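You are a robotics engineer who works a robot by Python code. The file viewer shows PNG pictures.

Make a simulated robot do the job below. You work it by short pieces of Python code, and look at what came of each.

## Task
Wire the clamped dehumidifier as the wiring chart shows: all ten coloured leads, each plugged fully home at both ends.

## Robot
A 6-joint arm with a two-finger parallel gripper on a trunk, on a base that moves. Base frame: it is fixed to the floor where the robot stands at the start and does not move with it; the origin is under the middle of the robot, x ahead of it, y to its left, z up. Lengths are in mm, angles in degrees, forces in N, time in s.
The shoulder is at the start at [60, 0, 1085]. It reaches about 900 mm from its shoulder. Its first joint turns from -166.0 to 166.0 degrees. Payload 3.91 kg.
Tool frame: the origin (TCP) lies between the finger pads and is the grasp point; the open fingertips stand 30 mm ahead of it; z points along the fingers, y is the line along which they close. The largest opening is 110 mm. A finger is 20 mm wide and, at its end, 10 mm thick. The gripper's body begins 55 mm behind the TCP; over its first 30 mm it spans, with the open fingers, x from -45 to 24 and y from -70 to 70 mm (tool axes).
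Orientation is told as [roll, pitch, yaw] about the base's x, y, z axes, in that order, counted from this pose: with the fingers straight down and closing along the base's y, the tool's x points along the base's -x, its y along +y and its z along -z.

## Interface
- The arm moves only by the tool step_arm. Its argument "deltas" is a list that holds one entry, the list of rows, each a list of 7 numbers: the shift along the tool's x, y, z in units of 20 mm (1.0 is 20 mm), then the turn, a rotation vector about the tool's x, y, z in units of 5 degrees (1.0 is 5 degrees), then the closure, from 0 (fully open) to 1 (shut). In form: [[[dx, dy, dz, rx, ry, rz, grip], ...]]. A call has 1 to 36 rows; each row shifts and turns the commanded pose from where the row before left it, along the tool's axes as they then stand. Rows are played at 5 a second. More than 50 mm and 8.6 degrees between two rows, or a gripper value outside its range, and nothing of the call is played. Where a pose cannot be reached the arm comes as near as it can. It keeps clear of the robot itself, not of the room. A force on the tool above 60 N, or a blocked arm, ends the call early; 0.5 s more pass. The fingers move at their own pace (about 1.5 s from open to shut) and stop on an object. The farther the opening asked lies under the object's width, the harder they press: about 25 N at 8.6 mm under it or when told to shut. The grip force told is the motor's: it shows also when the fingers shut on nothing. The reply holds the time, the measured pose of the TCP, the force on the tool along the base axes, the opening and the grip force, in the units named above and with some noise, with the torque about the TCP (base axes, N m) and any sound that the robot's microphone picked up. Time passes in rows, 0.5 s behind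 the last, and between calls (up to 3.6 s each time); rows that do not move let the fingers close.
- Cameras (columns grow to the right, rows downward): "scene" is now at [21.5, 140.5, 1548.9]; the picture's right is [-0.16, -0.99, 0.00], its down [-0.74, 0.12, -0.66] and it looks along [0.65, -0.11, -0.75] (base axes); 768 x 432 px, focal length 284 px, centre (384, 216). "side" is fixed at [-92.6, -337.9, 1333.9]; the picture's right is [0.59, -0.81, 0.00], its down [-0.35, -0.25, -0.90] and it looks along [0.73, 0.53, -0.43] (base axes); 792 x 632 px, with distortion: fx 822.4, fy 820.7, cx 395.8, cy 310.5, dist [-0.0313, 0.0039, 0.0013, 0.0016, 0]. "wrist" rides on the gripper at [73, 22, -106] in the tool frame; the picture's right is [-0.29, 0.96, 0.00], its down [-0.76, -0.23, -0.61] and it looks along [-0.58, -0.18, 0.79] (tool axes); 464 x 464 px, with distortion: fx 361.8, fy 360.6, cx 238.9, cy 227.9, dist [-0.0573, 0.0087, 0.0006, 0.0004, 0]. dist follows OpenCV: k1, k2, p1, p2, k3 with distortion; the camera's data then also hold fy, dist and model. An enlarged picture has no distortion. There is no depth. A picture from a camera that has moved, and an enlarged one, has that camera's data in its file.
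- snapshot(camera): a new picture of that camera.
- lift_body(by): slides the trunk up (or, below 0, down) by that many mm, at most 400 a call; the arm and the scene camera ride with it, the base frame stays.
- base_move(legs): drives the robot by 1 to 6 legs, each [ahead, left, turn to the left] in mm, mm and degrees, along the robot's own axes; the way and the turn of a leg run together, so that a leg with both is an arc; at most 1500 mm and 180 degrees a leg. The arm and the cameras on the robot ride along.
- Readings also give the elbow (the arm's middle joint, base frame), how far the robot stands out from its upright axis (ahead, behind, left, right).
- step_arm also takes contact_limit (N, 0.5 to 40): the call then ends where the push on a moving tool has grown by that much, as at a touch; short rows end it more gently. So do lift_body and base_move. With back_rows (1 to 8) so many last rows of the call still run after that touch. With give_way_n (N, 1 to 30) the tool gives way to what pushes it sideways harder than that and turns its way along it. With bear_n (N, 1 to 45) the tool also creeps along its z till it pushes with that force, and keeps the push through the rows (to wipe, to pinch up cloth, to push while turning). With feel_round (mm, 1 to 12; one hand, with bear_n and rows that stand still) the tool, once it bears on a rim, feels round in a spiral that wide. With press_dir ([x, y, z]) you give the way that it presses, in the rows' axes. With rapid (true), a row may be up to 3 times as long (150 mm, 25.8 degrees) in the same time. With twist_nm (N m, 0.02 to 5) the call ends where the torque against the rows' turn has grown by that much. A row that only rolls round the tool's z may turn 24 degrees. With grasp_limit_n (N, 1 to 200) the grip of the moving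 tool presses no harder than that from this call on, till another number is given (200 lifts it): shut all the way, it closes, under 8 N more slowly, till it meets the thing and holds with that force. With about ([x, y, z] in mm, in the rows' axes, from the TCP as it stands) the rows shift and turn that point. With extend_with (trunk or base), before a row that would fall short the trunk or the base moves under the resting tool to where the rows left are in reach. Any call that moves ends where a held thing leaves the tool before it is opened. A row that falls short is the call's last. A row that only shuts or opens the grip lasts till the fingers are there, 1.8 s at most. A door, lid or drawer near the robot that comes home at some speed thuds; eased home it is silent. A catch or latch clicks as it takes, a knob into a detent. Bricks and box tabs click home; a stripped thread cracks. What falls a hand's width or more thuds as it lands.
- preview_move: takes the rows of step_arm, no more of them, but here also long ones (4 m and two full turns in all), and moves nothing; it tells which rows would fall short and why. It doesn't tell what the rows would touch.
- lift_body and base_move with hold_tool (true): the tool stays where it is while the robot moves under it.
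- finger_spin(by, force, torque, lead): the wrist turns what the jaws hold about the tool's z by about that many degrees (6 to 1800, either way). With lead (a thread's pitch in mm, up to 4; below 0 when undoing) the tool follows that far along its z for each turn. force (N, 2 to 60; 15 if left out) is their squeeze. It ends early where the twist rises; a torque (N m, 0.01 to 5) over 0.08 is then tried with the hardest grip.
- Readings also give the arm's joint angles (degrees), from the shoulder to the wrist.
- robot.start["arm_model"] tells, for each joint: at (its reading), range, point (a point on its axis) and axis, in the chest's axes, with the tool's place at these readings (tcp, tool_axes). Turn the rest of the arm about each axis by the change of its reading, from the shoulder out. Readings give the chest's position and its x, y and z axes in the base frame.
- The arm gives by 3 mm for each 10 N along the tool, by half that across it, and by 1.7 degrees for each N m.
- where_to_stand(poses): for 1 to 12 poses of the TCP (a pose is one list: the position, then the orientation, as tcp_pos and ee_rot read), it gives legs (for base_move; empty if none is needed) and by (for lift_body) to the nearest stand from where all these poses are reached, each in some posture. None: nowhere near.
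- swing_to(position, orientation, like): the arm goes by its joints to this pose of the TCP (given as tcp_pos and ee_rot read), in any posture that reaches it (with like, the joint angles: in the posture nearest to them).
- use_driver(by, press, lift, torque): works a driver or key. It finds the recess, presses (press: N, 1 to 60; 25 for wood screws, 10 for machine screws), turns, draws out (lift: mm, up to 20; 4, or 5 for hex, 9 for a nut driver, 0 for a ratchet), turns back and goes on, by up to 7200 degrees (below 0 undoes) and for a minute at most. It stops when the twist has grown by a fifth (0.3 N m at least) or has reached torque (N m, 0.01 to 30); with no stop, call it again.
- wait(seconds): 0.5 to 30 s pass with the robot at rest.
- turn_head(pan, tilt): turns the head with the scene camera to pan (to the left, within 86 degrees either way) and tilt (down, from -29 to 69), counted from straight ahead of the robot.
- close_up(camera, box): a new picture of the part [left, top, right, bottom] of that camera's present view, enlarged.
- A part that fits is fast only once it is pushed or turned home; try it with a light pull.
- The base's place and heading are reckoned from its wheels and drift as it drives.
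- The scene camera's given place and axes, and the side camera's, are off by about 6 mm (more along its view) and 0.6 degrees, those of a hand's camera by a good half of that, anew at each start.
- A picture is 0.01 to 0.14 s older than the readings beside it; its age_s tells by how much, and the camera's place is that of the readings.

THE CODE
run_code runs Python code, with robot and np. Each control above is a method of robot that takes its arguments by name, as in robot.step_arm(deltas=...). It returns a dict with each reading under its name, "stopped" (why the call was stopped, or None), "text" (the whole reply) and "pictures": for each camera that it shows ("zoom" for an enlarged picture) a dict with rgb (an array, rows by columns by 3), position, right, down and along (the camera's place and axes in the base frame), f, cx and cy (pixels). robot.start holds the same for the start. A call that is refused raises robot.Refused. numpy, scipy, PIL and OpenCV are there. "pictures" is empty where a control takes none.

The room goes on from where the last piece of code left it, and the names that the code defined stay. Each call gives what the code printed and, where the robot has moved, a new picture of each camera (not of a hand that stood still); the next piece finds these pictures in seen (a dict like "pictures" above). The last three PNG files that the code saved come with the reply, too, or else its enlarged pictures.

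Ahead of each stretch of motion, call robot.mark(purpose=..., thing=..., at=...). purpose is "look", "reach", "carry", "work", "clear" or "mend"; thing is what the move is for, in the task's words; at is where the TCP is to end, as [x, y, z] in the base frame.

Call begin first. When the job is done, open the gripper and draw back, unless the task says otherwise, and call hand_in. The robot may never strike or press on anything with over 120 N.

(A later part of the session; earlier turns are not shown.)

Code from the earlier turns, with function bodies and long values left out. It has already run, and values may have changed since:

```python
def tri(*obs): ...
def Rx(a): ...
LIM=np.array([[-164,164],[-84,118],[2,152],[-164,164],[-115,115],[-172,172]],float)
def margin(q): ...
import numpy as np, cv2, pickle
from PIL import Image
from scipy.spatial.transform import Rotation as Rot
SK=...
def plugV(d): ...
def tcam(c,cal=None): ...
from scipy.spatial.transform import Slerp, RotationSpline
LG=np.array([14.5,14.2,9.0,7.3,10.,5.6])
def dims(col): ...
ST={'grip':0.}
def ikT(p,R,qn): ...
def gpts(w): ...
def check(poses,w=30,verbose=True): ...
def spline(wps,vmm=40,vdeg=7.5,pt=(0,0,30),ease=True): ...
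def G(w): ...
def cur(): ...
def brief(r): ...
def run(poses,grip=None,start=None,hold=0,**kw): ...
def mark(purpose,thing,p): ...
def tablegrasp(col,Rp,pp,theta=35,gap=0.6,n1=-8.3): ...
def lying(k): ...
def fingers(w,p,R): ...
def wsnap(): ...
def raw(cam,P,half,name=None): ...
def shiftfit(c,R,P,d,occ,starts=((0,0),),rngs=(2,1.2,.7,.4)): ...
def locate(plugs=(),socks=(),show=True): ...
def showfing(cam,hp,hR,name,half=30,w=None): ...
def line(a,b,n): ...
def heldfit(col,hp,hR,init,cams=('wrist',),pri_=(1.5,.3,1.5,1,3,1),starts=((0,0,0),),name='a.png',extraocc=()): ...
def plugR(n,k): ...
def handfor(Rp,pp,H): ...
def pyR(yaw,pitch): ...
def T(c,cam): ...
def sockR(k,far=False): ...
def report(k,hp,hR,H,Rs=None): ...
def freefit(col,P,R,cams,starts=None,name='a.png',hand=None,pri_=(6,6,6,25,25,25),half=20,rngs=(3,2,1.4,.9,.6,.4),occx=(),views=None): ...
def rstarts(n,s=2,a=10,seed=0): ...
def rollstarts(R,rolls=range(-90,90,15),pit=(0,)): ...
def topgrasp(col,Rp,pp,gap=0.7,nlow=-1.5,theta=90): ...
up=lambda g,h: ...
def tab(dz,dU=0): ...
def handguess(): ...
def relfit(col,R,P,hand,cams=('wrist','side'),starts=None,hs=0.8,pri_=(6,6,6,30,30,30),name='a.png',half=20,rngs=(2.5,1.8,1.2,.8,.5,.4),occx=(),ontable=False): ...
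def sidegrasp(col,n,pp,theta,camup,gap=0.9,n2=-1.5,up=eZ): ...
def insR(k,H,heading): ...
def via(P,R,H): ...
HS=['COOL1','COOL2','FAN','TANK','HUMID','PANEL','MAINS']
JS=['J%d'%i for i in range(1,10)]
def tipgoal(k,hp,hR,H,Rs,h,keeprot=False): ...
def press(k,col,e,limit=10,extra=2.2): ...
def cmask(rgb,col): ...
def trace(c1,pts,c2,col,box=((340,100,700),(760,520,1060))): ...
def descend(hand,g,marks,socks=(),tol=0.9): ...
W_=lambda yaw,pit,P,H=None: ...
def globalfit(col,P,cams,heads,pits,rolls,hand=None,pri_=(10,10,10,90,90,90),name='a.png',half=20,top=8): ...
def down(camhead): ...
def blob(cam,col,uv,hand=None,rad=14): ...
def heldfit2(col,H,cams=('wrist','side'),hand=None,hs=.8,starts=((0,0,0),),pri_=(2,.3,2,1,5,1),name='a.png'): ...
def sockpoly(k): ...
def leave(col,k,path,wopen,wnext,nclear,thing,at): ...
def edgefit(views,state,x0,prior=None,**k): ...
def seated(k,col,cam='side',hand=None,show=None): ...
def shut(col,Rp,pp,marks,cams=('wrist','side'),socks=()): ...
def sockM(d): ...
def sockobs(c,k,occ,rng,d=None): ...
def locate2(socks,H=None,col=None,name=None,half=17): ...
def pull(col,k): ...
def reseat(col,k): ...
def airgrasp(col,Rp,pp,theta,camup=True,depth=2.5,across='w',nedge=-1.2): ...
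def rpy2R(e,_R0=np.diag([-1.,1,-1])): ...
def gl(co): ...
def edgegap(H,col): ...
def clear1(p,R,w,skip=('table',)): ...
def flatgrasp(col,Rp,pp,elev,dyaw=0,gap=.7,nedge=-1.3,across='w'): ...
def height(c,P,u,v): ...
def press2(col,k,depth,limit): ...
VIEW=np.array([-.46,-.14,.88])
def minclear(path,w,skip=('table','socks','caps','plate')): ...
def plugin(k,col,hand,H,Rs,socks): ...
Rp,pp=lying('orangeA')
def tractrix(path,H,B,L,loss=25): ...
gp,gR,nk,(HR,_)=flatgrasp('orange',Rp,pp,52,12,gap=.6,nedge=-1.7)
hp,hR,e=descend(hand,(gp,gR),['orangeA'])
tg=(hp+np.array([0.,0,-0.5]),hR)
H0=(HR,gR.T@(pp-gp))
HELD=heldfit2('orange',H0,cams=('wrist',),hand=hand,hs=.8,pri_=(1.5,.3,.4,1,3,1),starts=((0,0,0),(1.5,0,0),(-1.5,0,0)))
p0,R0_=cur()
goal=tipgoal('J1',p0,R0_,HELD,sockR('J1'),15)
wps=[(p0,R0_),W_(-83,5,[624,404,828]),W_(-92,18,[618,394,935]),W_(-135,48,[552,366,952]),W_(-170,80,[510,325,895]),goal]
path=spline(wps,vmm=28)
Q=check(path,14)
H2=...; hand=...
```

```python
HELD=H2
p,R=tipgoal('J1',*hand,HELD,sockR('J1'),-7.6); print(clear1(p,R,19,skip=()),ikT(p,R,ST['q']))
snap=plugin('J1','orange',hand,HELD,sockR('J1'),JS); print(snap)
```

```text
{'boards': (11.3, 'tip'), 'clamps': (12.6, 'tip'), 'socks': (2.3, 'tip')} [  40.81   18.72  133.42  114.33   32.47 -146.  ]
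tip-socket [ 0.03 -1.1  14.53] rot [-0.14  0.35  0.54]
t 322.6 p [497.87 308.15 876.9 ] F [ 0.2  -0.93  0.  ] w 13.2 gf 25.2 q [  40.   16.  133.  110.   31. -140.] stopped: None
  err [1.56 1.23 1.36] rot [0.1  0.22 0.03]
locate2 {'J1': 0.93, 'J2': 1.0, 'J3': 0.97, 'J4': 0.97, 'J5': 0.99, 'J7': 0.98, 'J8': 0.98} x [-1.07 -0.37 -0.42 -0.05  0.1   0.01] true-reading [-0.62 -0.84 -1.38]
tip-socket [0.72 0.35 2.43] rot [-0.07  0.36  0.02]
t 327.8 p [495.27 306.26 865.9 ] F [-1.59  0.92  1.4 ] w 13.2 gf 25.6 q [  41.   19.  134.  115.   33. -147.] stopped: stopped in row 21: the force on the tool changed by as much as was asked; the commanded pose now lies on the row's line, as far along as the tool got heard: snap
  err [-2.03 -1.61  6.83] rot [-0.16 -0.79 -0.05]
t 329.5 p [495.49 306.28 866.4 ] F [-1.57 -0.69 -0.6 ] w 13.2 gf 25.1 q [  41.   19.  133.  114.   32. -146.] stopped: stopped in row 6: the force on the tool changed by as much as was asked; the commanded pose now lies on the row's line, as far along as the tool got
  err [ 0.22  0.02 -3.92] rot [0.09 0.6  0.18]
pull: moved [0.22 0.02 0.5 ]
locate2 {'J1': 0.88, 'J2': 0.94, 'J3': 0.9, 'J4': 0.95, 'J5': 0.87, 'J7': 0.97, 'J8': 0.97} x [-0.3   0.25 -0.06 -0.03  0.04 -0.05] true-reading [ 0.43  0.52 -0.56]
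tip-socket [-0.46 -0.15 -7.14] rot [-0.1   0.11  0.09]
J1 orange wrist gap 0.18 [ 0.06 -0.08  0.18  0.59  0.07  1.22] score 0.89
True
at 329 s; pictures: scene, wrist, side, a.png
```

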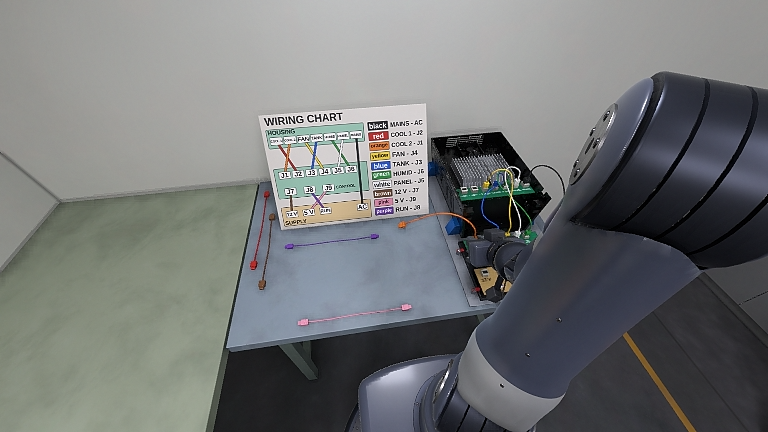

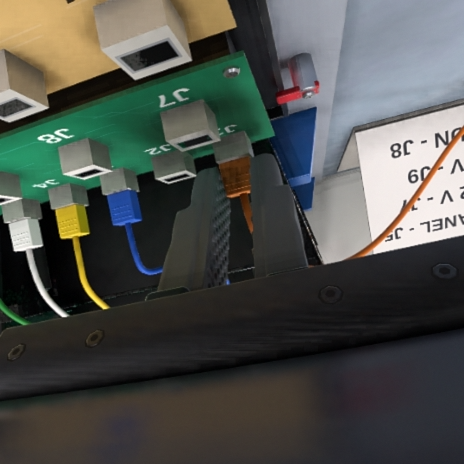

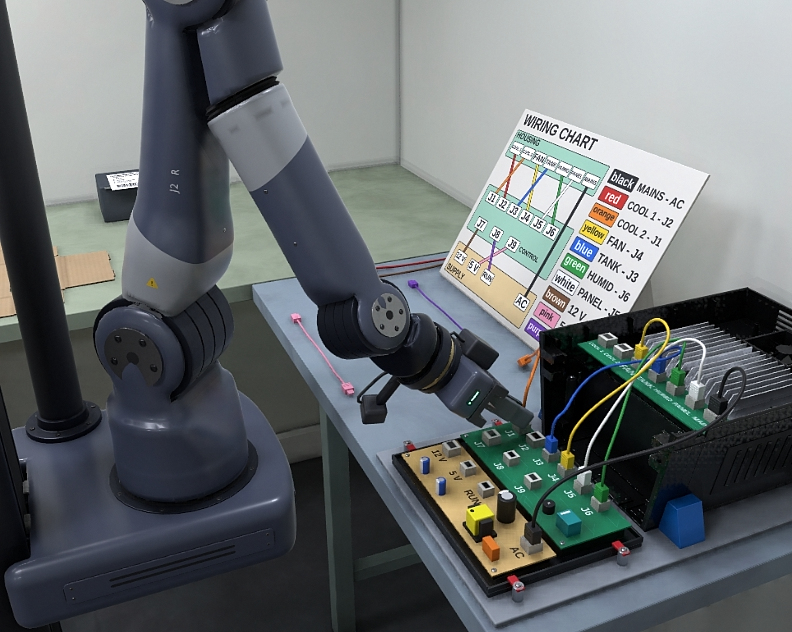

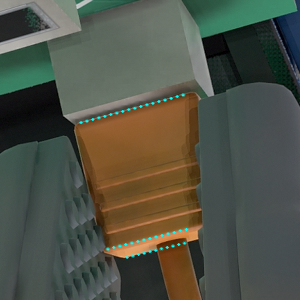

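```python
r=press2('orange','J1',0.3,14)
hand=locate2(JS,HELD,'orange'); seated('J1','orange','wrist',hand)
P,res=tri(blob('scene','orange',(402,225)),blob('side','orange',(524,361))); print(P,res)
Rf,Pf=globalfit('orange',P,('side','scene'),(60,90,120),(15,),(-45,0,45,90),pri_=(6,6,6,40,40,40))
```

```text
t 331.7 p [495.27 306.26 866.  ] F [-0.43 -0.84  0.5 ] w 13.2 gf 25.2 q [  41.   19.  134.  115.   33. -147.] stopped: stopped in row 8: the force on the tool changed by as much as was asked; the commanded pose now lies on the row's line, as far along as the tool got
  err [-0.22 -0.02  6.02] rot [-0.02 -0.5   0.1 ]
locate2 {'J1': 0.88, 'J2': 0.93, 'J3': 0.91, 'J4': 0.96, 'J5': 0.91, 'J7': 0.96, 'J8': 0.96} x [-0.11  0.49 -0.4  -0.05  0.03  0.02] true-reading [ 0.39  0.51 -0.57]
J1 orange wrist gap 0.01 [ 0.05 -0.    0.01  0.29 -0.49  0.15] score 0.90
[626.91 465.59 809.17] [0.2, 0.2]
[0.43 0.52] [628.01 469.79 806.54] [ 79.54  30.08 -17.76] n [ 0.16  0.85 -0.5 ] w [-0.96  0.02 -0.26]
[0.19 0.42] [626.79 470.4  807.72] [90.19 20.25 96.17] n [-0.    0.94 -0.35] w [0.11 0.34 0.93]
[0.28 0.22] [628.83 467.74 806.64] [52.27 24.01 42.8 ] n [ 0.56  0.72 -0.41] w [-0.41  0.67  0.62]
[0.19 0.31] [628.11 470.47 807.33] [ 80.16  20.68 -51.59] n [ 0.16  0.92 -0.35] w [-0.66 -0.17 -0.73]
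[0.23 0.26] [629.54 469.68 808.  ] [56.55 17.33 98.27] n [ 0.53  0.8  -0.3 ] w [0.28 0.17 0.94]
[0.26 0.22] [629.92 468.99 806.83] [ 52.89  22.37 -52.61] n [ 0.56  0.74 -0.38] w [-0.67  0.13 -0.73]
[0.28 0.17] [629.15 470.08 808.06] [64.35 17.95 -3.01] n [ 0.41  0.86 -0.31] w [-0.91  0.42 -0.05]
[0.26 0.17] [625.48 470.49 806.84] [110.97  16.9   -0.65] n [-0.34  0.89 -0.29] w [-0.93 -0.36 -0.01]
at 332 s; pictures: scene, wrist, side, a.png
```

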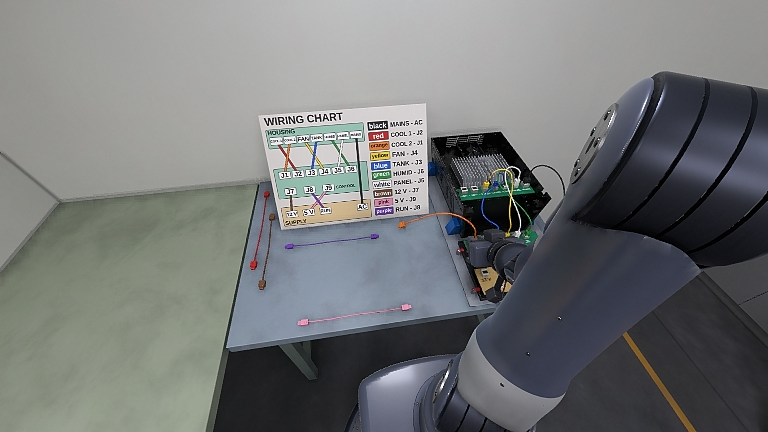

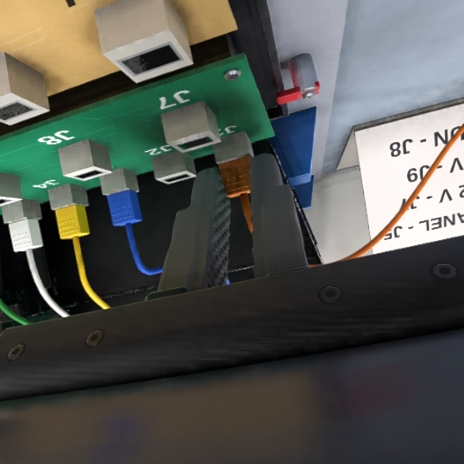

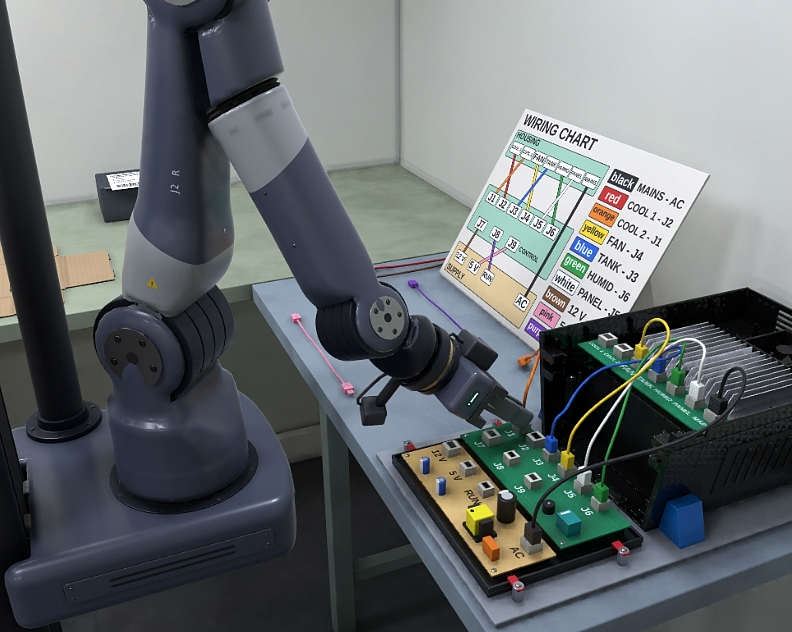

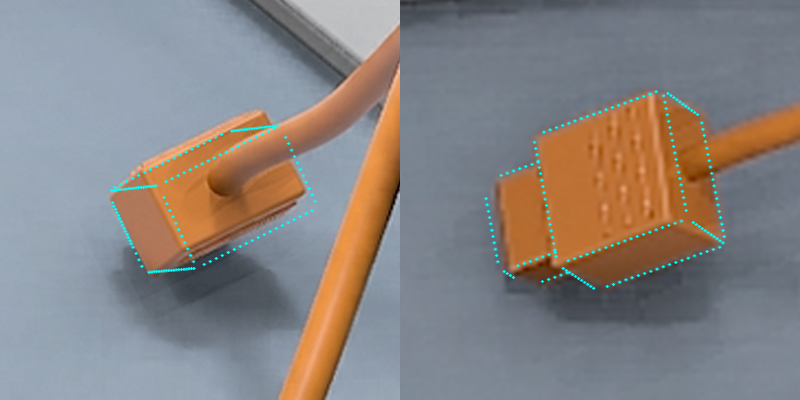

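```python
Rf,Pf=globalfit('orange',P,('side','scene'),(72,84),(32,42),(-28,-14,0),pri_=(6,6,6,40,40,40),top=4)
Rf,Pf=freefit('orange',Pf,Rf,('side','scene'),starts=rstarts(6,.7,3),rngs=(1.5,1,.7,.5,.4))
print((plugV(LG)[0]@Rf.T+Pf)[:,2].min(),(plugV(LG)[1]@Rf.T+Pf)[:,2].min())
```

```text
[0.84 0.76] [628.23 469.1  806.09] [ 71.75  38.76 -21.59] n [ 0.24  0.74 -0.63] w [-0.96  0.07 -0.29]
[0.84 0.76] [628.24 469.1  806.09] [ 71.73  38.78 -21.61] n [ 0.24  0.74 -0.63] w [-0.96  0.07 -0.29]
[0.84 0.76] [628.24 469.1  806.1 ] [ 71.73  38.76 -21.61] n [ 0.24  0.74 -0.63] w [-0.96  0.07 -0.29]
[0.84 0.76] [628.24 469.1  806.1 ] [ 71.73  38.76 -21.61] n [ 0.24  0.74 -0.63] w [-0.96  0.07 -0.29]
free plug at [628.27 469.07 806.05] ypr [ 71.63  38.8  -21.5 ] score [0.84 0.76] others [1.6, 1.6, 1.6]
800.7598928426598 798.7702402412051
at 332 s; pictures: a.png
```

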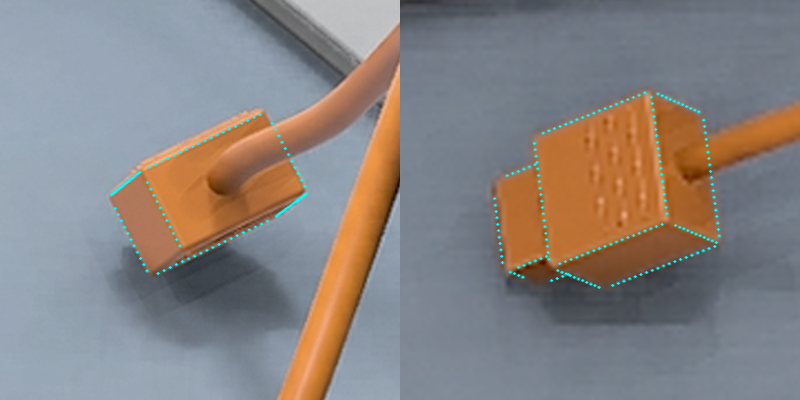

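```python
def cover(col,Rp,pp,p,R):
    d=dims(col); n,k=np.meshgrid(np.linspace(-14.5,0,30),np.linspace(-d[2]/2,d[2]/2,19)); X=pp+n.reshape(-1,1)*Rp[:,0]+k.reshape(-1,1)*Rp[:,2]; L=(X-p)@R
    ok=(np.abs(L[:,0])<10)&(L[:,2]<30); return round(float(ok.mean()*14.5*d[2]))
for dr in (0,7,14):
    for th in (35,42,50):
        for dep in (0,1.5):
            R2=Rf@Rx(dr); p,R=airgrasp('orange',R2,Pf,th,depth=dep,nedge=-1.5)
            print(dr,th,dep,'cover',cover('orange',R2,Pf,p,R),np.round(ikT(p,R,np.array([5,35,90,0,55,40.]))),clear1(p,R,22,skip=()))
```

```text
0 35 0 cover 60 [  5.  31. 103.  27.  34.  65.] {'table': (4.1, 'tip'), 'chart': (15.0, 'tip')}
0 35 1.5 cover 68 [  6.  31. 103.  27.  34.  64.] {'table': (3.7, 'tip'), 'chart': (14.8, 'tip')}
0 42 0 cover 53 [  1.  30. 103.  13.  31.  81.] {'table': (5.7, 'tip'), 'chart': (16.3, 'tip')}
0 42 1.5 cover 56 [  2.  30. 103.  13.  31.  81.] {'table': (5.4, 'tip'), 'chart': (16.3, 'tip')}
0 50 0 cover 37 [ -3.  30. 102.  -5.  32. 101.] {'table': (7.6, 'tip'), 'chart': (16.6, 'tip')}
0 50 1.5 cover 45 [ -3.  30. 102.  -5.  32. 100.] {'table': (7.1, 'tip'), 'chart': (16.3, 'tip')}
7 35 0 cover 60 [ 5. 32. 99. 24. 39. 74.] {'table': (5.9, 'tip'), 'chart': (14.2, 'tip')}
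7 35 1.5 cover 68 [ 6. 32. 99. 24. 39. 74.] {'table': (5.4, 'tip'), 'chart': (14.2, 'tip')}
7 42 0 cover 53 [ 2. 31. 99. 11. 38. 88.] {'table': (7.4, 'tip'), 'chart': (14.7, 'tip')}
7 42 1.5 cover 56 [ 2. 31. 99. 11. 38. 87.] {'table': (7.1, 'tip'), 'chart': (14.8, 'tip')}
7 50 0 cover 37 [ -3.  31.  98.  -3.  39. 103.] {'table': (9.6, 'tip'), 'chart': (14.7, 'tip')}
7 50 1.5 cover 45 [ -2.  31.  98.  -3.  39. 103.] {'table': (9.1, 'tip'), 'chart': (14.5, 'tip')}
14 35 0 cover 60 [ 6. 34. 96. 22. 45. 81.] {'table': (7.8, 'tip'), 'chart': (13.0, 'tip')}
14 35 1.5 cover 68 [ 6. 34. 96. 22. 45. 81.] {'table': (7.3, 'tip'), 'chart': (13.1, 'tip')}
14 42 0 cover 53 [ 2. 33. 95. 11. 45. 93.] {'table': (9.3, 'tip'), 'chart': (12.8, 'tip')}
14 42 1.5 cover 56 [ 2. 33. 95. 11. 45. 93.] {'table': (9.0, 'tip'), 'chart': (13.0, 'tip')}
14 50 0 cover 37 [ -2.  34.  94.  -1.  47. 105.] {'table': (11.5, 'tip'), 'chart': (13.0, 'tip')}
14 50 1.5 cover 45 [ -2.  34.  94.  -1.  47. 105.] {'table': (10.9, 'tip'), 'chart': (12.9, 'tip')}
at 332 s; pictures: none, as the robot has not moved
```

```python
gp,gR=airgrasp('orange',Rf,Pf,38,depth=1.5,nedge=-1.6)
p0,R0_=cur()
pre=(gp-27*gR[:,2],gR)
a=(p0-24*R0_[:,2]+[0,0,8],R0_)
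S=Slerp([0,1],Rot.from_matrix([R0_,gR]))
path=line((p0,R0_),a,2)+spline([a,(a[0]+[-12,10,22],R0_),(np.array([490,410,935.]),S(.45).as_matrix()),(np.array([575,468,915.]),S(.92).as_matrix()),pre],vmm=34)
Q=check(path,23); print(minclear(path[2:],23))
if Q is not None and minclear(path[2:],23)>8:
    r=leave('orange','J1',path,19,23,4,'orange lead, free plug',gp)
    hand=handguess()
    Rf2,Pf2,hp,hR=relfit('orange',Rf,Pf,hand,cams=('wrist','side'),starts=rstarts(4,1.5,5),hs=.8)
    print(hp-ST['p']); showfing('side',hp,hR,'b.png')
```

```text
20 rows; q end [  5.  26. 103.  20.  36.  72.] margin 15 max dq [ 9.  6.  4. 22.  8. 32.] J6 [15. 40.] {'table': (29.7, 'tip', 19), 'chart': (34.8, 'tip', 19), 'boards': (23.8, 'tip', 0), 'clamps': (24.9, 'tip', 0), 'socks': (8.6, 'tip', 0)}
34.841172756896036
t 334.3 p [466.62 321.5  913.9 ] F [0.21 0.24 0.7 ] w 19.2 gf 0.0 q [  43.    3.  136.   91.   31. -120.] stopped: None
  err [1.76 0.21 0.64] rot [ 0.41  0.56 -0.16]
t 338.6 p [612.27 457.13 866.2 ] F [ 0.6  -0.81 -0.2 ] w 23.1 gf 0.1 q [  5.  27. 102.  20.  37.  73.] stopped: None
  err [2.59 1.04 1.39] rot [ 0.21  0.39 -0.15]
plug [628.38 469.44 805.83] ypr [ 71.3   39.4  -21.97] hand shift [-0.68 -0.03 -1.9 ] score [0.95 0.78] [1.72, 1.72, 1.68]
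[ 0.01  0.44 -2.64]
at 339 s; pictures: scene, wrist, side, a.png, b.png
```

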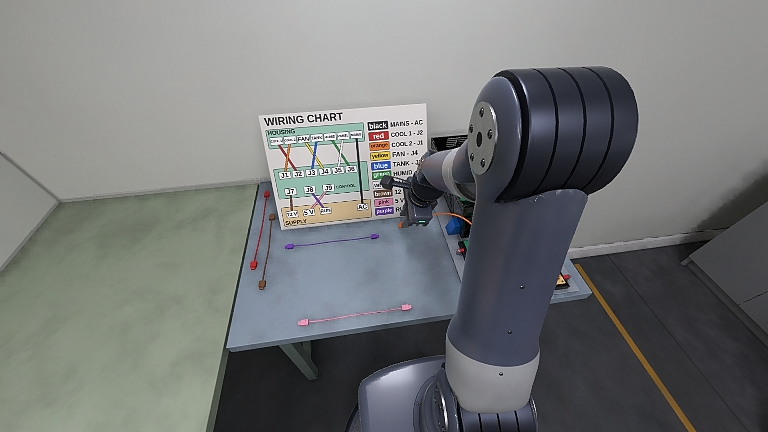

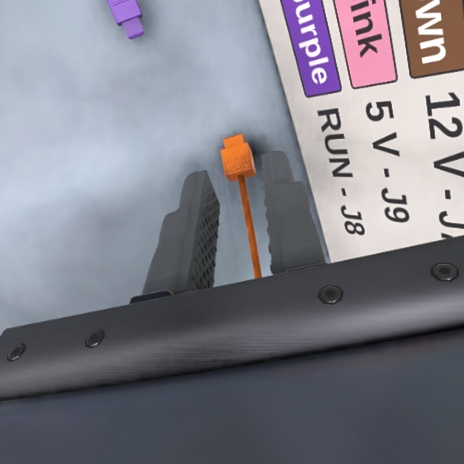

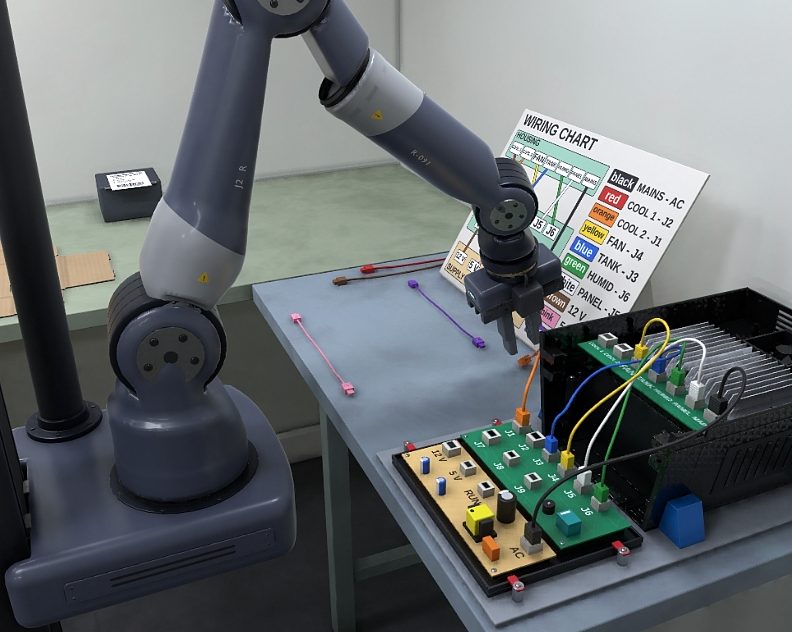

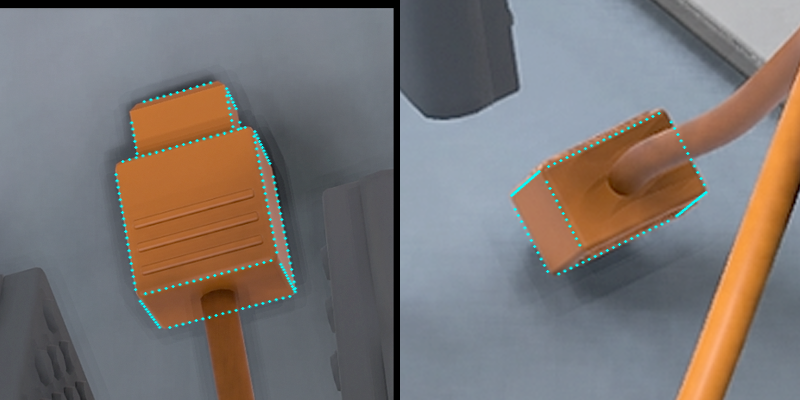

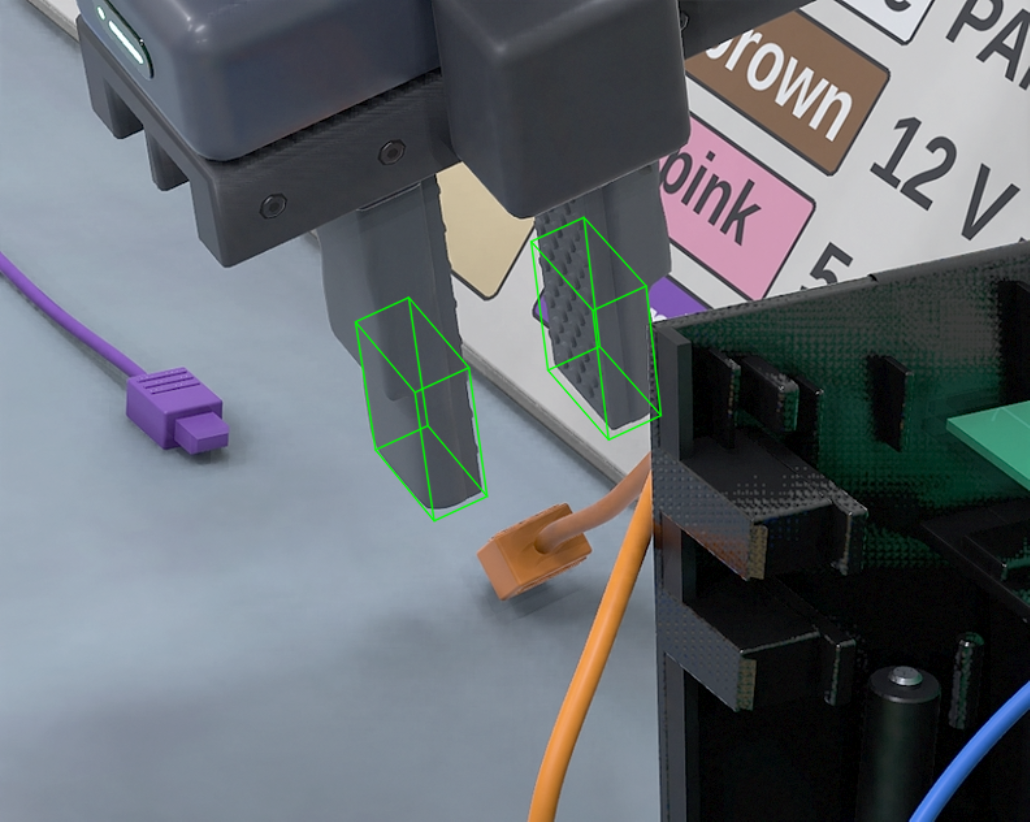

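```python
hp=hp-hR@VIEW*0.6
gp,gR=airgrasp('orange',Rf2,Pf2,38,depth=1.5,nedge=-1.6)
a=(gp-14*gR[:,2],gR)
r=run(line((hp,hR),a,3)+line(a,(gp,gR),4),start=(hp,hR),contact_limit=2.5)
Rf3,Pf3,hp,hR=relfit('orange',Rf2,Pf2,handguess(),cams=('wrist','side'),starts=rstarts(3,1.,4),hs=.8,pri_=(2,2,2,10,10,10))
H0=(hR.T@Rf3,hR.T@(Pf3-hp)); print('plug in tool',H0[1],'planned',gR.T@(Pf2-gp),H0[0]); edgegap(H0,'orange'); print(cover('orange',Rf3,Pf3,hp,hR))
```

```text
t 340.5 p [617.57 460.73 839.5 ] F [-0.21 -0.24  1.5 ] w 23.1 gf 0.0 q [  4.  30. 103.  21.  32.  72.] stopped: None
  err [-0.08 -0.74  0.23] rot [ 0.38  0.16 -0.09]
plug [628.08 468.99 805.98] ypr [ 71.35  39.64 -22.21] hand shift [ 0.06 -0.73 -1.  ] score [0.94 0.78] [1.72, 1.72, 1.72]
plug in tool [ 3.5  -0.05 34.06] planned [ 2.25 -0.   35.94] [[ 0.61 -0.01  0.79]
 [-0.   -1.   -0.01]
 [ 0.79  0.01 -0.61]]
finger end stands -0.7 behind the plug face
84
at 341 s; pictures: scene, wrist, side, a.png
```

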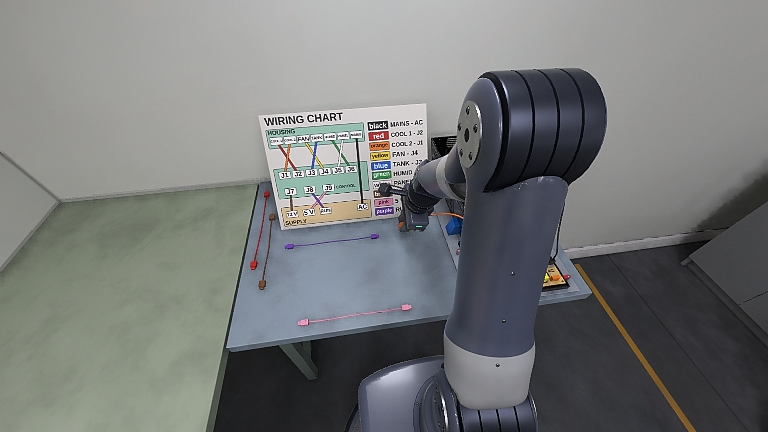

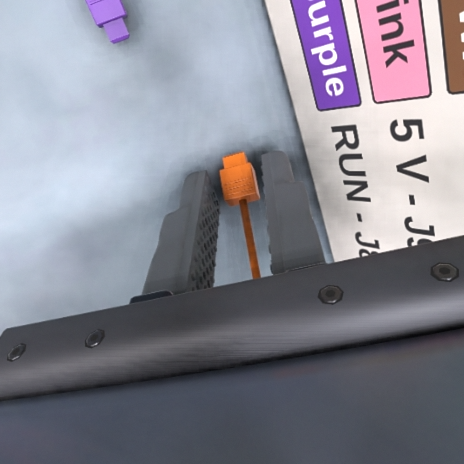

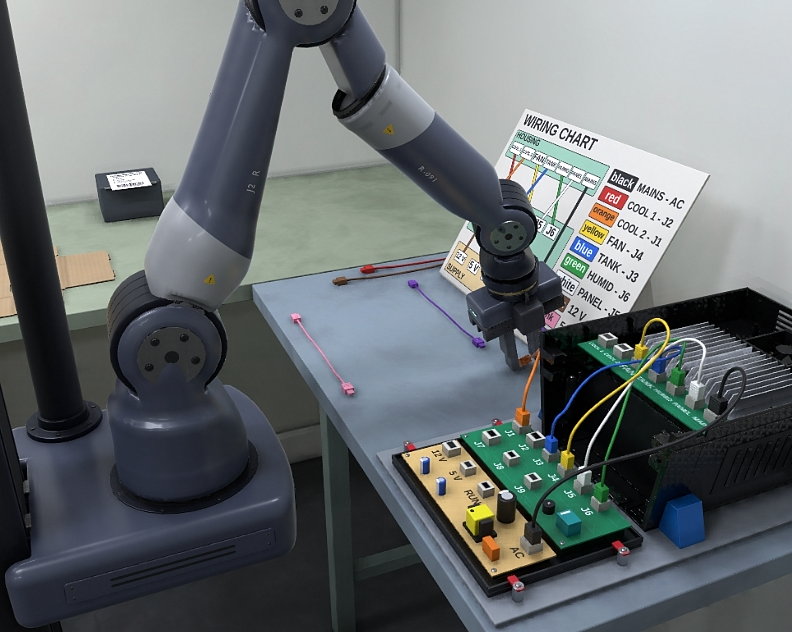

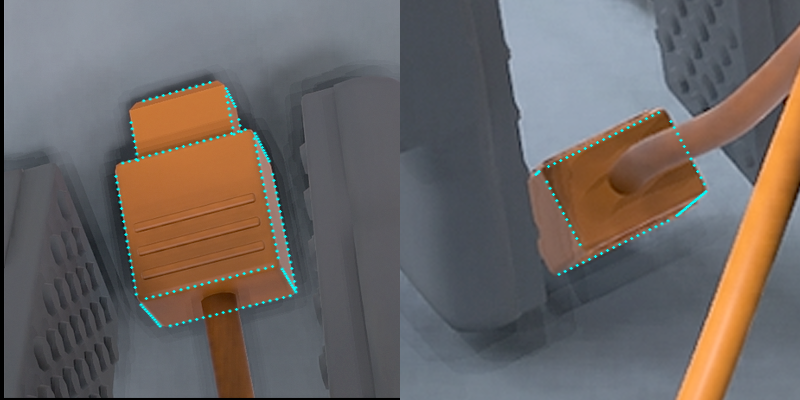

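```python
tg=(hp-1.8*hR[:,2],hR)
r=run([tg]*5,[G(23),1,1,1,1],start=(hp,hR))
H0=(gR.T@Rf2,H0[1]+[0,0,1.8]); H0[1][1]=0
hand=handguess()
HELD=heldfit2('orange',H0,hand=hand,hs=.8,pri_=(1.5,.3,1,1,4,1),starts=((0,0,0),(1.5,0,0),(-1.5,0,0)))
edgegap(HELD,'orange')
p0,R0_=cur()
goal=tipgoal('COOL2',p0,R0_,HELD,sockR('COOL2'),15)
wps=[(p0,R0_),(p0+[-6,-2,30],R0_),W_(110,55,[600,420,925]),W_(150,76,[590,350,975]),W_(177,89,[618,290,968]),goal]
path=spline(wps,vmm=30)
Q=check(path,14); print(minclear(path,14))
print([round(np.linalg.norm(p+R@(HELD[1]-HELD[0][:,0]*14.5)-SK['J1']-[0,0,14.5])) for p,R in path])
```

```text
t 342.2 p [615.84 458.55 841.1 ] F [-0.4  -0.12  0.1 ] w 13.3 gf 24.4 q [  4.  30. 103.  20.  32.  73.] stopped: None
  err [-1.68 -1.08  1.97] rot [-0.53  0.04 -0.16]
held [ 4.32  0.37 35.76] theta 36.6 x [ 0.43 -0.37  0.71 -0.18  1.39 -0.6   0.72 -2.63  0.62] score [0.8 0.8] [1.57, 1.57]
finger end stands 1.6 behind the plug face
19 rows; q end [ 28.  15. 101.  29.  34. -48.] margin 40 max dq [ 5.  3.  5. 12. 10. 19.] J6 [34. 75.] {'table': (17.1, 'tip', 0), 'chart': (27.3, 'tip', 0), 'housing': (33.5, 'tip', 18), 'socks': (9.8, 'tip', 18)}
27.324288144671044
[183, 178, 171, 166, 162, 160, 159, 159, 161, 162, 163, 163, 161, 159, 159, 160, 164, 156, 151]
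at 342 s; pictures: scene, wrist, side, a.png
```

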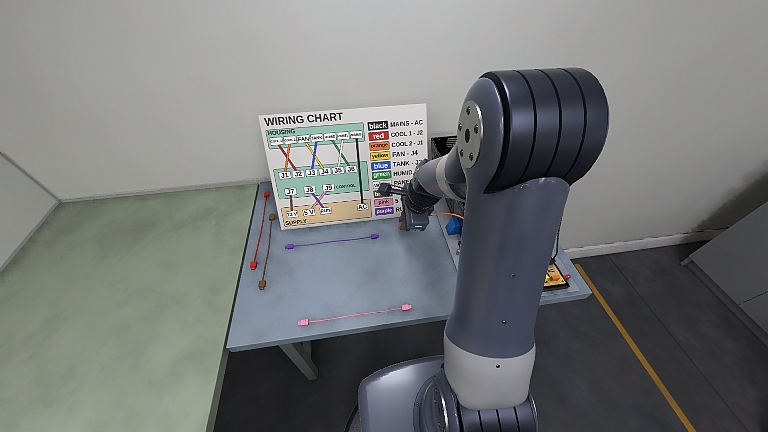

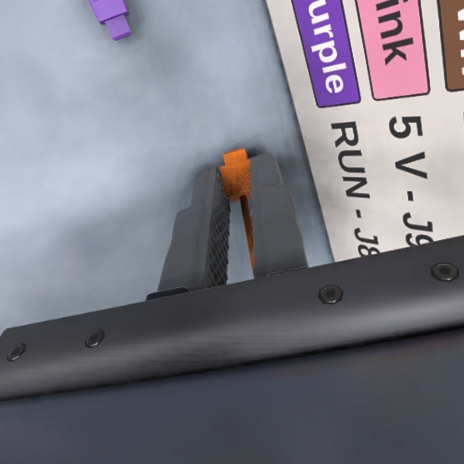

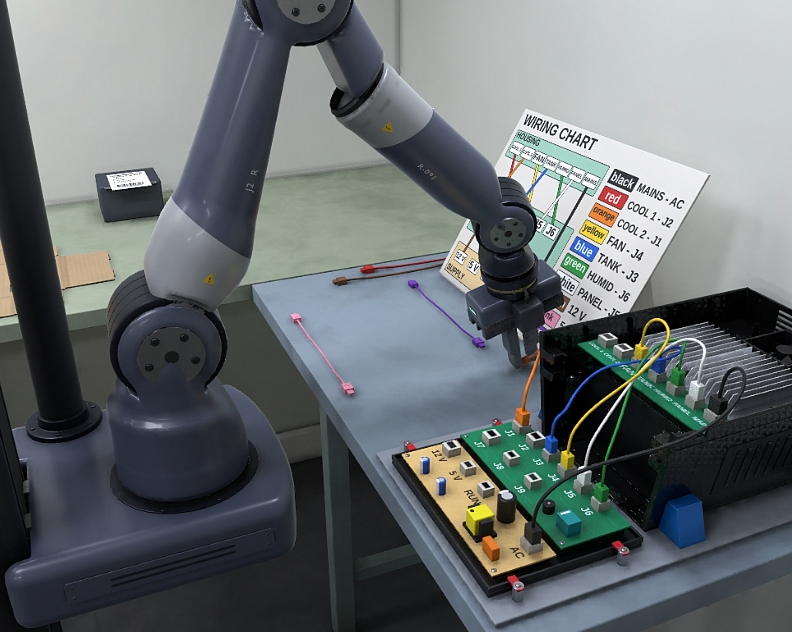

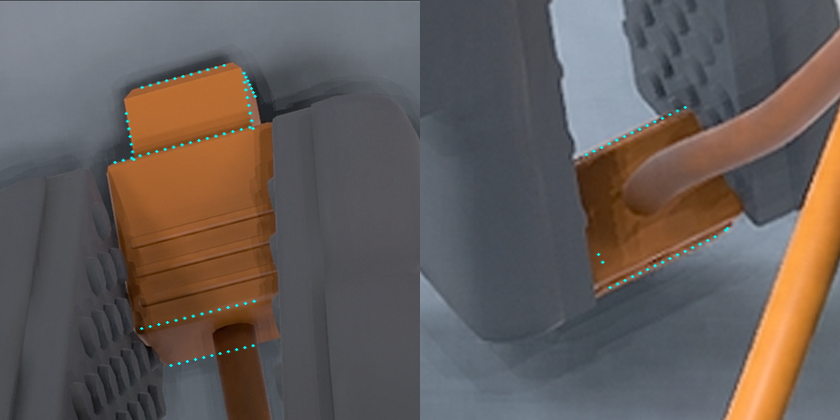

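```python
wps=[(p0,R0_),(p0+[-8,-2,30],R0_),W_(110,55,[580,420,930]),W_(150,76,[555,342,995]),W_(177,89,[612,287,980]),goal]
path=spline(wps,vmm=30)
Q=check(path,14); print(minclear(path,14))
print([round(np.linalg.norm(p+R@(HELD[1]-HELD[0][:,0]*14.5)-SK['J1']-[0,0,14.5])) for p,R in path])
if Q is not None and minclear(path,14)>8:
    mark('carry','orange plug to COOL 2',goal[0])
    r=run(path,1.0,hold=1)
    hand=locate2(HS,HELD,'orange',name='b.png')
    H2=heldfit2('orange',HELD,hand=hand,hs=.3,pri_=(1,.3,1,1,3,1))
    report('COOL2',*hand,H2)
```

```text
20 rows; q end [ 28.  15. 101.  29.  34. -48.] margin 40 max dq [ 4.  4.  4.  9.  9. 16.] J6 [34. 75.] {'table': (16.8, 'tip', 0), 'chart': (27.5, 'tip', 0), 'housing': (33.5, 'tip', 19), 'socks': (9.8, 'tip', 19)}
27.52073251237654
[183, 178, 169, 162, 157, 154, 153, 153, 156, 160, 164, 166, 166, 164, 164, 165, 169, 166, 156, 151]
t 346.6 p [608.12 282.03 971.6 ] F [ 0.26  0.74 -0.2 ] w 13.4 gf 25.7 q [ 28.  15. 101.  29.  33. -48.] stopped: None
  err [-0.88  2.17 -1.09] rot [ 0.04 -0.19 -0.25]
locate2 {'COOL1': 0.99, 'COOL2': 0.88, 'FAN': 0.82, 'TANK': 0.9, 'HUMID': 0.76, 'PANEL': 0.77} x [-0.26 -0.22  0.1   0.03  0.    0.05] true-reading [ 0.14 -0.36 -0.77]
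held [ 3.94  0.33 36.72] theta 37.5 x [ 0.54  0.04 -0.88  0.29 -0.88  0.13  0.04 -0.86 -0.08] score [0.91 0.95] []
tip-socket [ 0.13  1.59 12.65] rot [-0.2   0.73 -0.54]
at 347 s; pictures: scene, wrist, side, b.png, a.png
```

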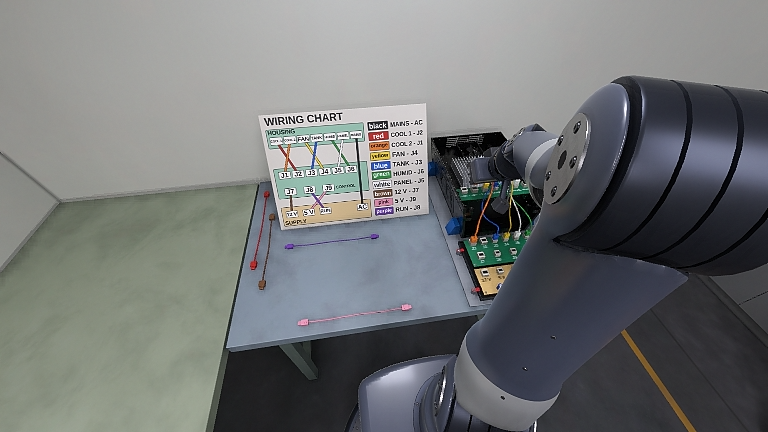

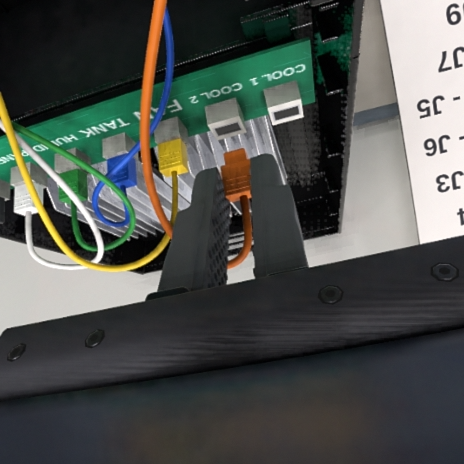

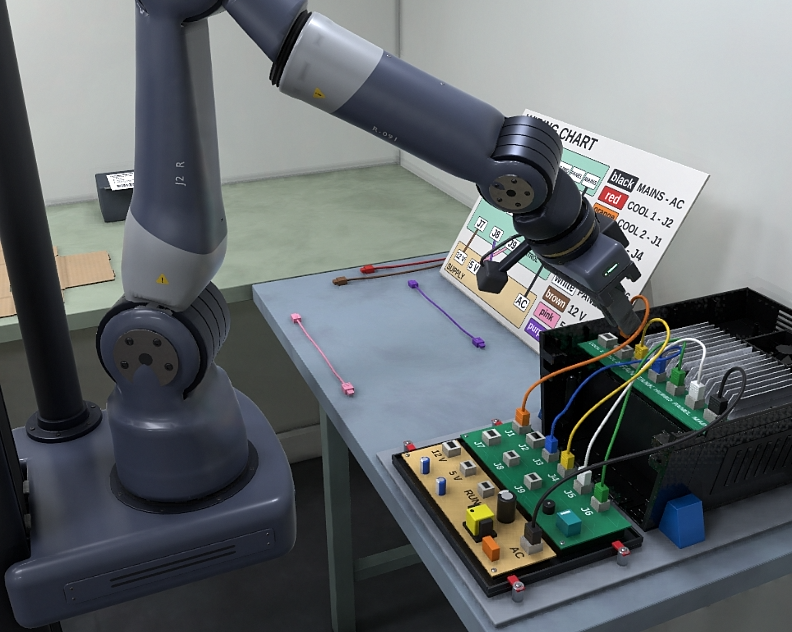

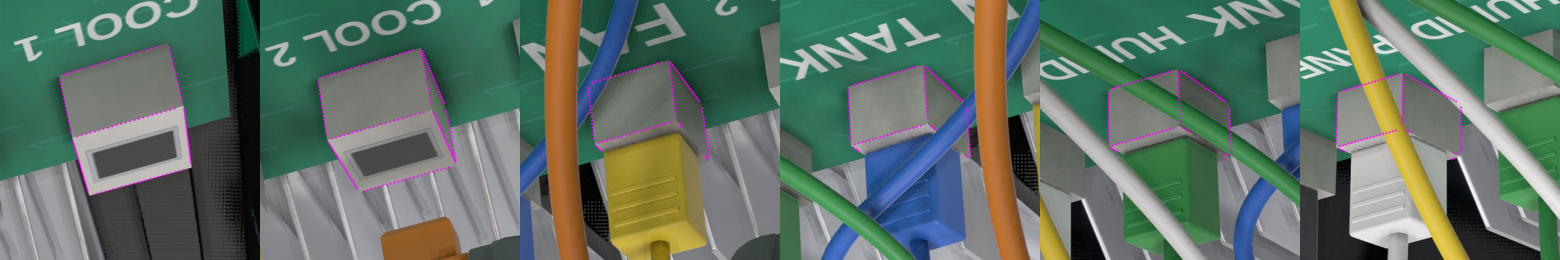

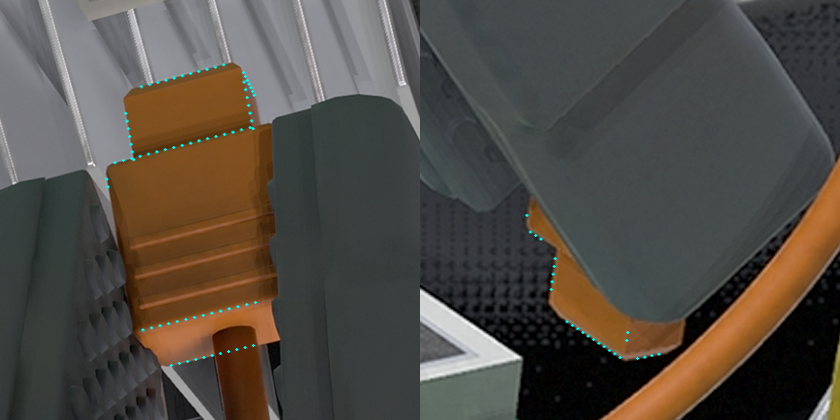

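```python
HELD=(H2[0],H2[1]+VIEW*0.3)
snap=plugin('COOL2','orange',hand,HELD,sockR('COOL2'),HS); print(snap)
```

```text
tip-socket [ 0.4   1.54 12.52] rot [-0.2   0.73 -0.54]
t 347.8 p [607.8  280.22 960.7 ] F [ 0.22  0.02 -0.3 ] w 13.4 gf 25.1 q [ 29.  16. 102.  34.  32. -53.] stopped: None
  err [0.44 0.4  0.03] rot [ 0.23 -0.21  0.2 ]
locate2 {'COOL1': 0.99, 'COOL2': 0.91, 'FAN': 0.83, 'TANK': 0.7, 'HUMID': 0.81, 'PANEL': 0.64} x [-0.77  0.25  0.43  0.06 -0.01  0.25] true-reading [-0.28 -0.28  0.73]
tip-socket [0.3  0.36 3.43] rot [ 0.14 -0.2   0.43]
t 352.4 p [607.61 279.76 951.2 ] F [-4.13  3.25 19.4 ] w 13.4 gf 24.7 q [ 29.  17. 104.  38.  29. -58.] stopped: None heard: snap
  err [ 0.05 -0.18  9.33] rot [-0.01 -0.8   0.1 ]
t 354.6 p [606.93 278.54 952.5 ] F [-1.7  1.9 -2.4] w 13.4 gf 25.2 q [ 29.  17. 103.  35.  30. -55.] stopped: None
  err [-0.68 -1.21 -8.52] rot [ 0.1   1.2  -0.14]
pull: moved [-0.68 -1.21  1.3 ]
locate2 {'COOL1': 0.99, 'COOL2': 0.94, 'FAN': 0.81, 'TANK': 0.73, 'HUMID': 0.83, 'PANEL': 0.65} x [-1.    0.29 -0.86 -0.03 -0.    0.2 ] true-reading [ 0.17  0.78 -1.53]
tip-socket [-0.42 -0.24 -7.17] rot [0.19 0.24 0.37]
COOL2 orange wrist gap 0.88 [-1.99  0.01  0.88  0.42 -0.3  -1.95] score 0.84
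True
at 355 s; pictures: scene, wrist, side, a.png
```

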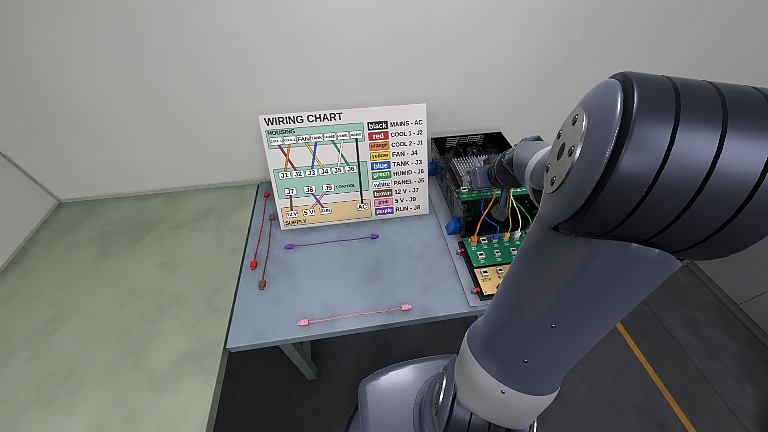

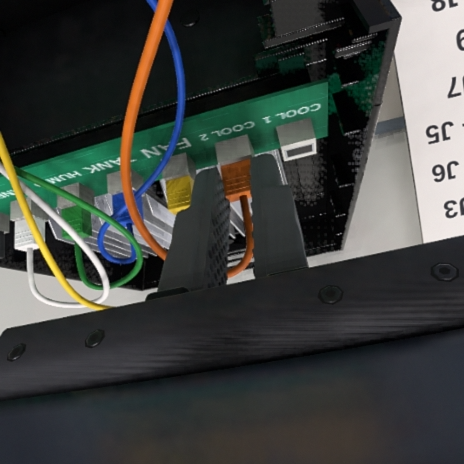

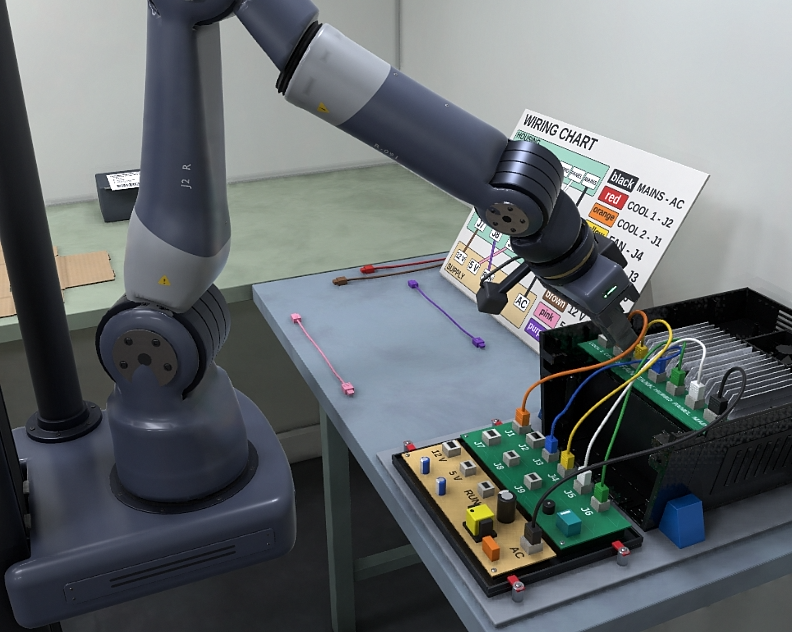

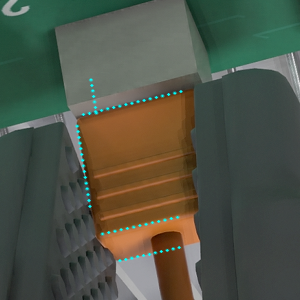

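```python
print(LIM)
for key in ('redA','brownA'):
  Rp,pp=lying(key)
  for dy in (0,-8):
    for el in (35,40,45,50):
        p,R,nk,_=flatgrasp(key[:-1],Rp,pp,el,dy); q=ikT(p,R,np.array([-40,45,80,0,100,0.]))
        print(key,dy,el,cover('red',Rp,pp,p,R),None if q is None else (np.round(q),round(margin(q))),clear1(p,R,24))
c=tcam(raw('side',np.array([600,840,830.]),140)); Image.fromarray(c['rgb']).save('a.png')
c=tcam(raw('scene',np.array([660,830,830.]),200)); Image.fromarray(c['rgb']).save('b.png')
```

```text
[[-164.  164.]
 [ -84.  118.]
 [   2.  152.]
 [-164.  164.]
 [-115.  115.]
 [-172.  172.]]
redA 0 35 57 None {'chart': (-10.4, 'wrist')}
redA 0 40 53 (array([-36.,  87.,   6.,  34., 126.,  47.]), -11) {'chart': (-10.5, 'wrist')}
redA 0 45 48 (array([-36.,  81.,  15.,  29., 119.,  43.]), -4) {'chart': (-7.2, 'wrist')}
redA 0 50 39 (array([-37.,  77.,  22.,  25., 113.,  41.]), 2) {'chart': (1.0, 'wrist')}
redA -8 35 57 (array([-33.,  85.,  13.,  40., 121.,  51.]), -6) {'chart': (-36.6, 'wrist')}
redA -8 40 53 (array([-34.,  80.,  19.,  36., 116.,  49.]), -1) {'chart': (-35.0, 'wrist')}
redA -8 45 49 (array([-35.,  77.,  25.,  32., 111.,  47.]), 4) {'chart': (-27.4, 'wrist')}
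redA -8 50 39 (array([-36.,  73.,  29.,  28., 106.,  45.]), 9) {'chart': (-14.2, 'wrist')}
brownA 0 35 57 (array([-36.,  73.,  38.,  32., 114.,  38.]), 1) {'chart': (-21.7, 'wrist')}
brownA 0 40 53 (array([-37.,  70.,  42.,  30., 109.,  37.]), 6) {'chart': (-7.2, 'wrist')}
brownA 0 45 48 (array([-38.,  67.,  45.,  27., 104.,  36.]), 11) {'chart': (9.0, 'wrist')}
brownA 0 50 39 (array([-38.,  64.,  49.,  24., 100.,  36.]), 15) {}
brownA -8 35 57 (array([-34.,  70.,  45.,  36., 108.,  41.]), 7) {'chart': (-31.8, 'wrist')}
brownA -8 40 53 (array([-35.,  67.,  48.,  33., 104.,  40.]), 11) {'chart': (-13.8, 'wrist')}
brownA -8 45 49 (array([-36.,  64.,  51.,  30.,  99.,  40.]), 16) {'chart': (4.4, 'wrist')}
brownA -8 50 39 (array([-37.,  62.,  53.,  27.,  95.,  40.]), 20) {'chart': (22.7, 'wrist')}
at 355 s; pictures: a.png, b.png
```

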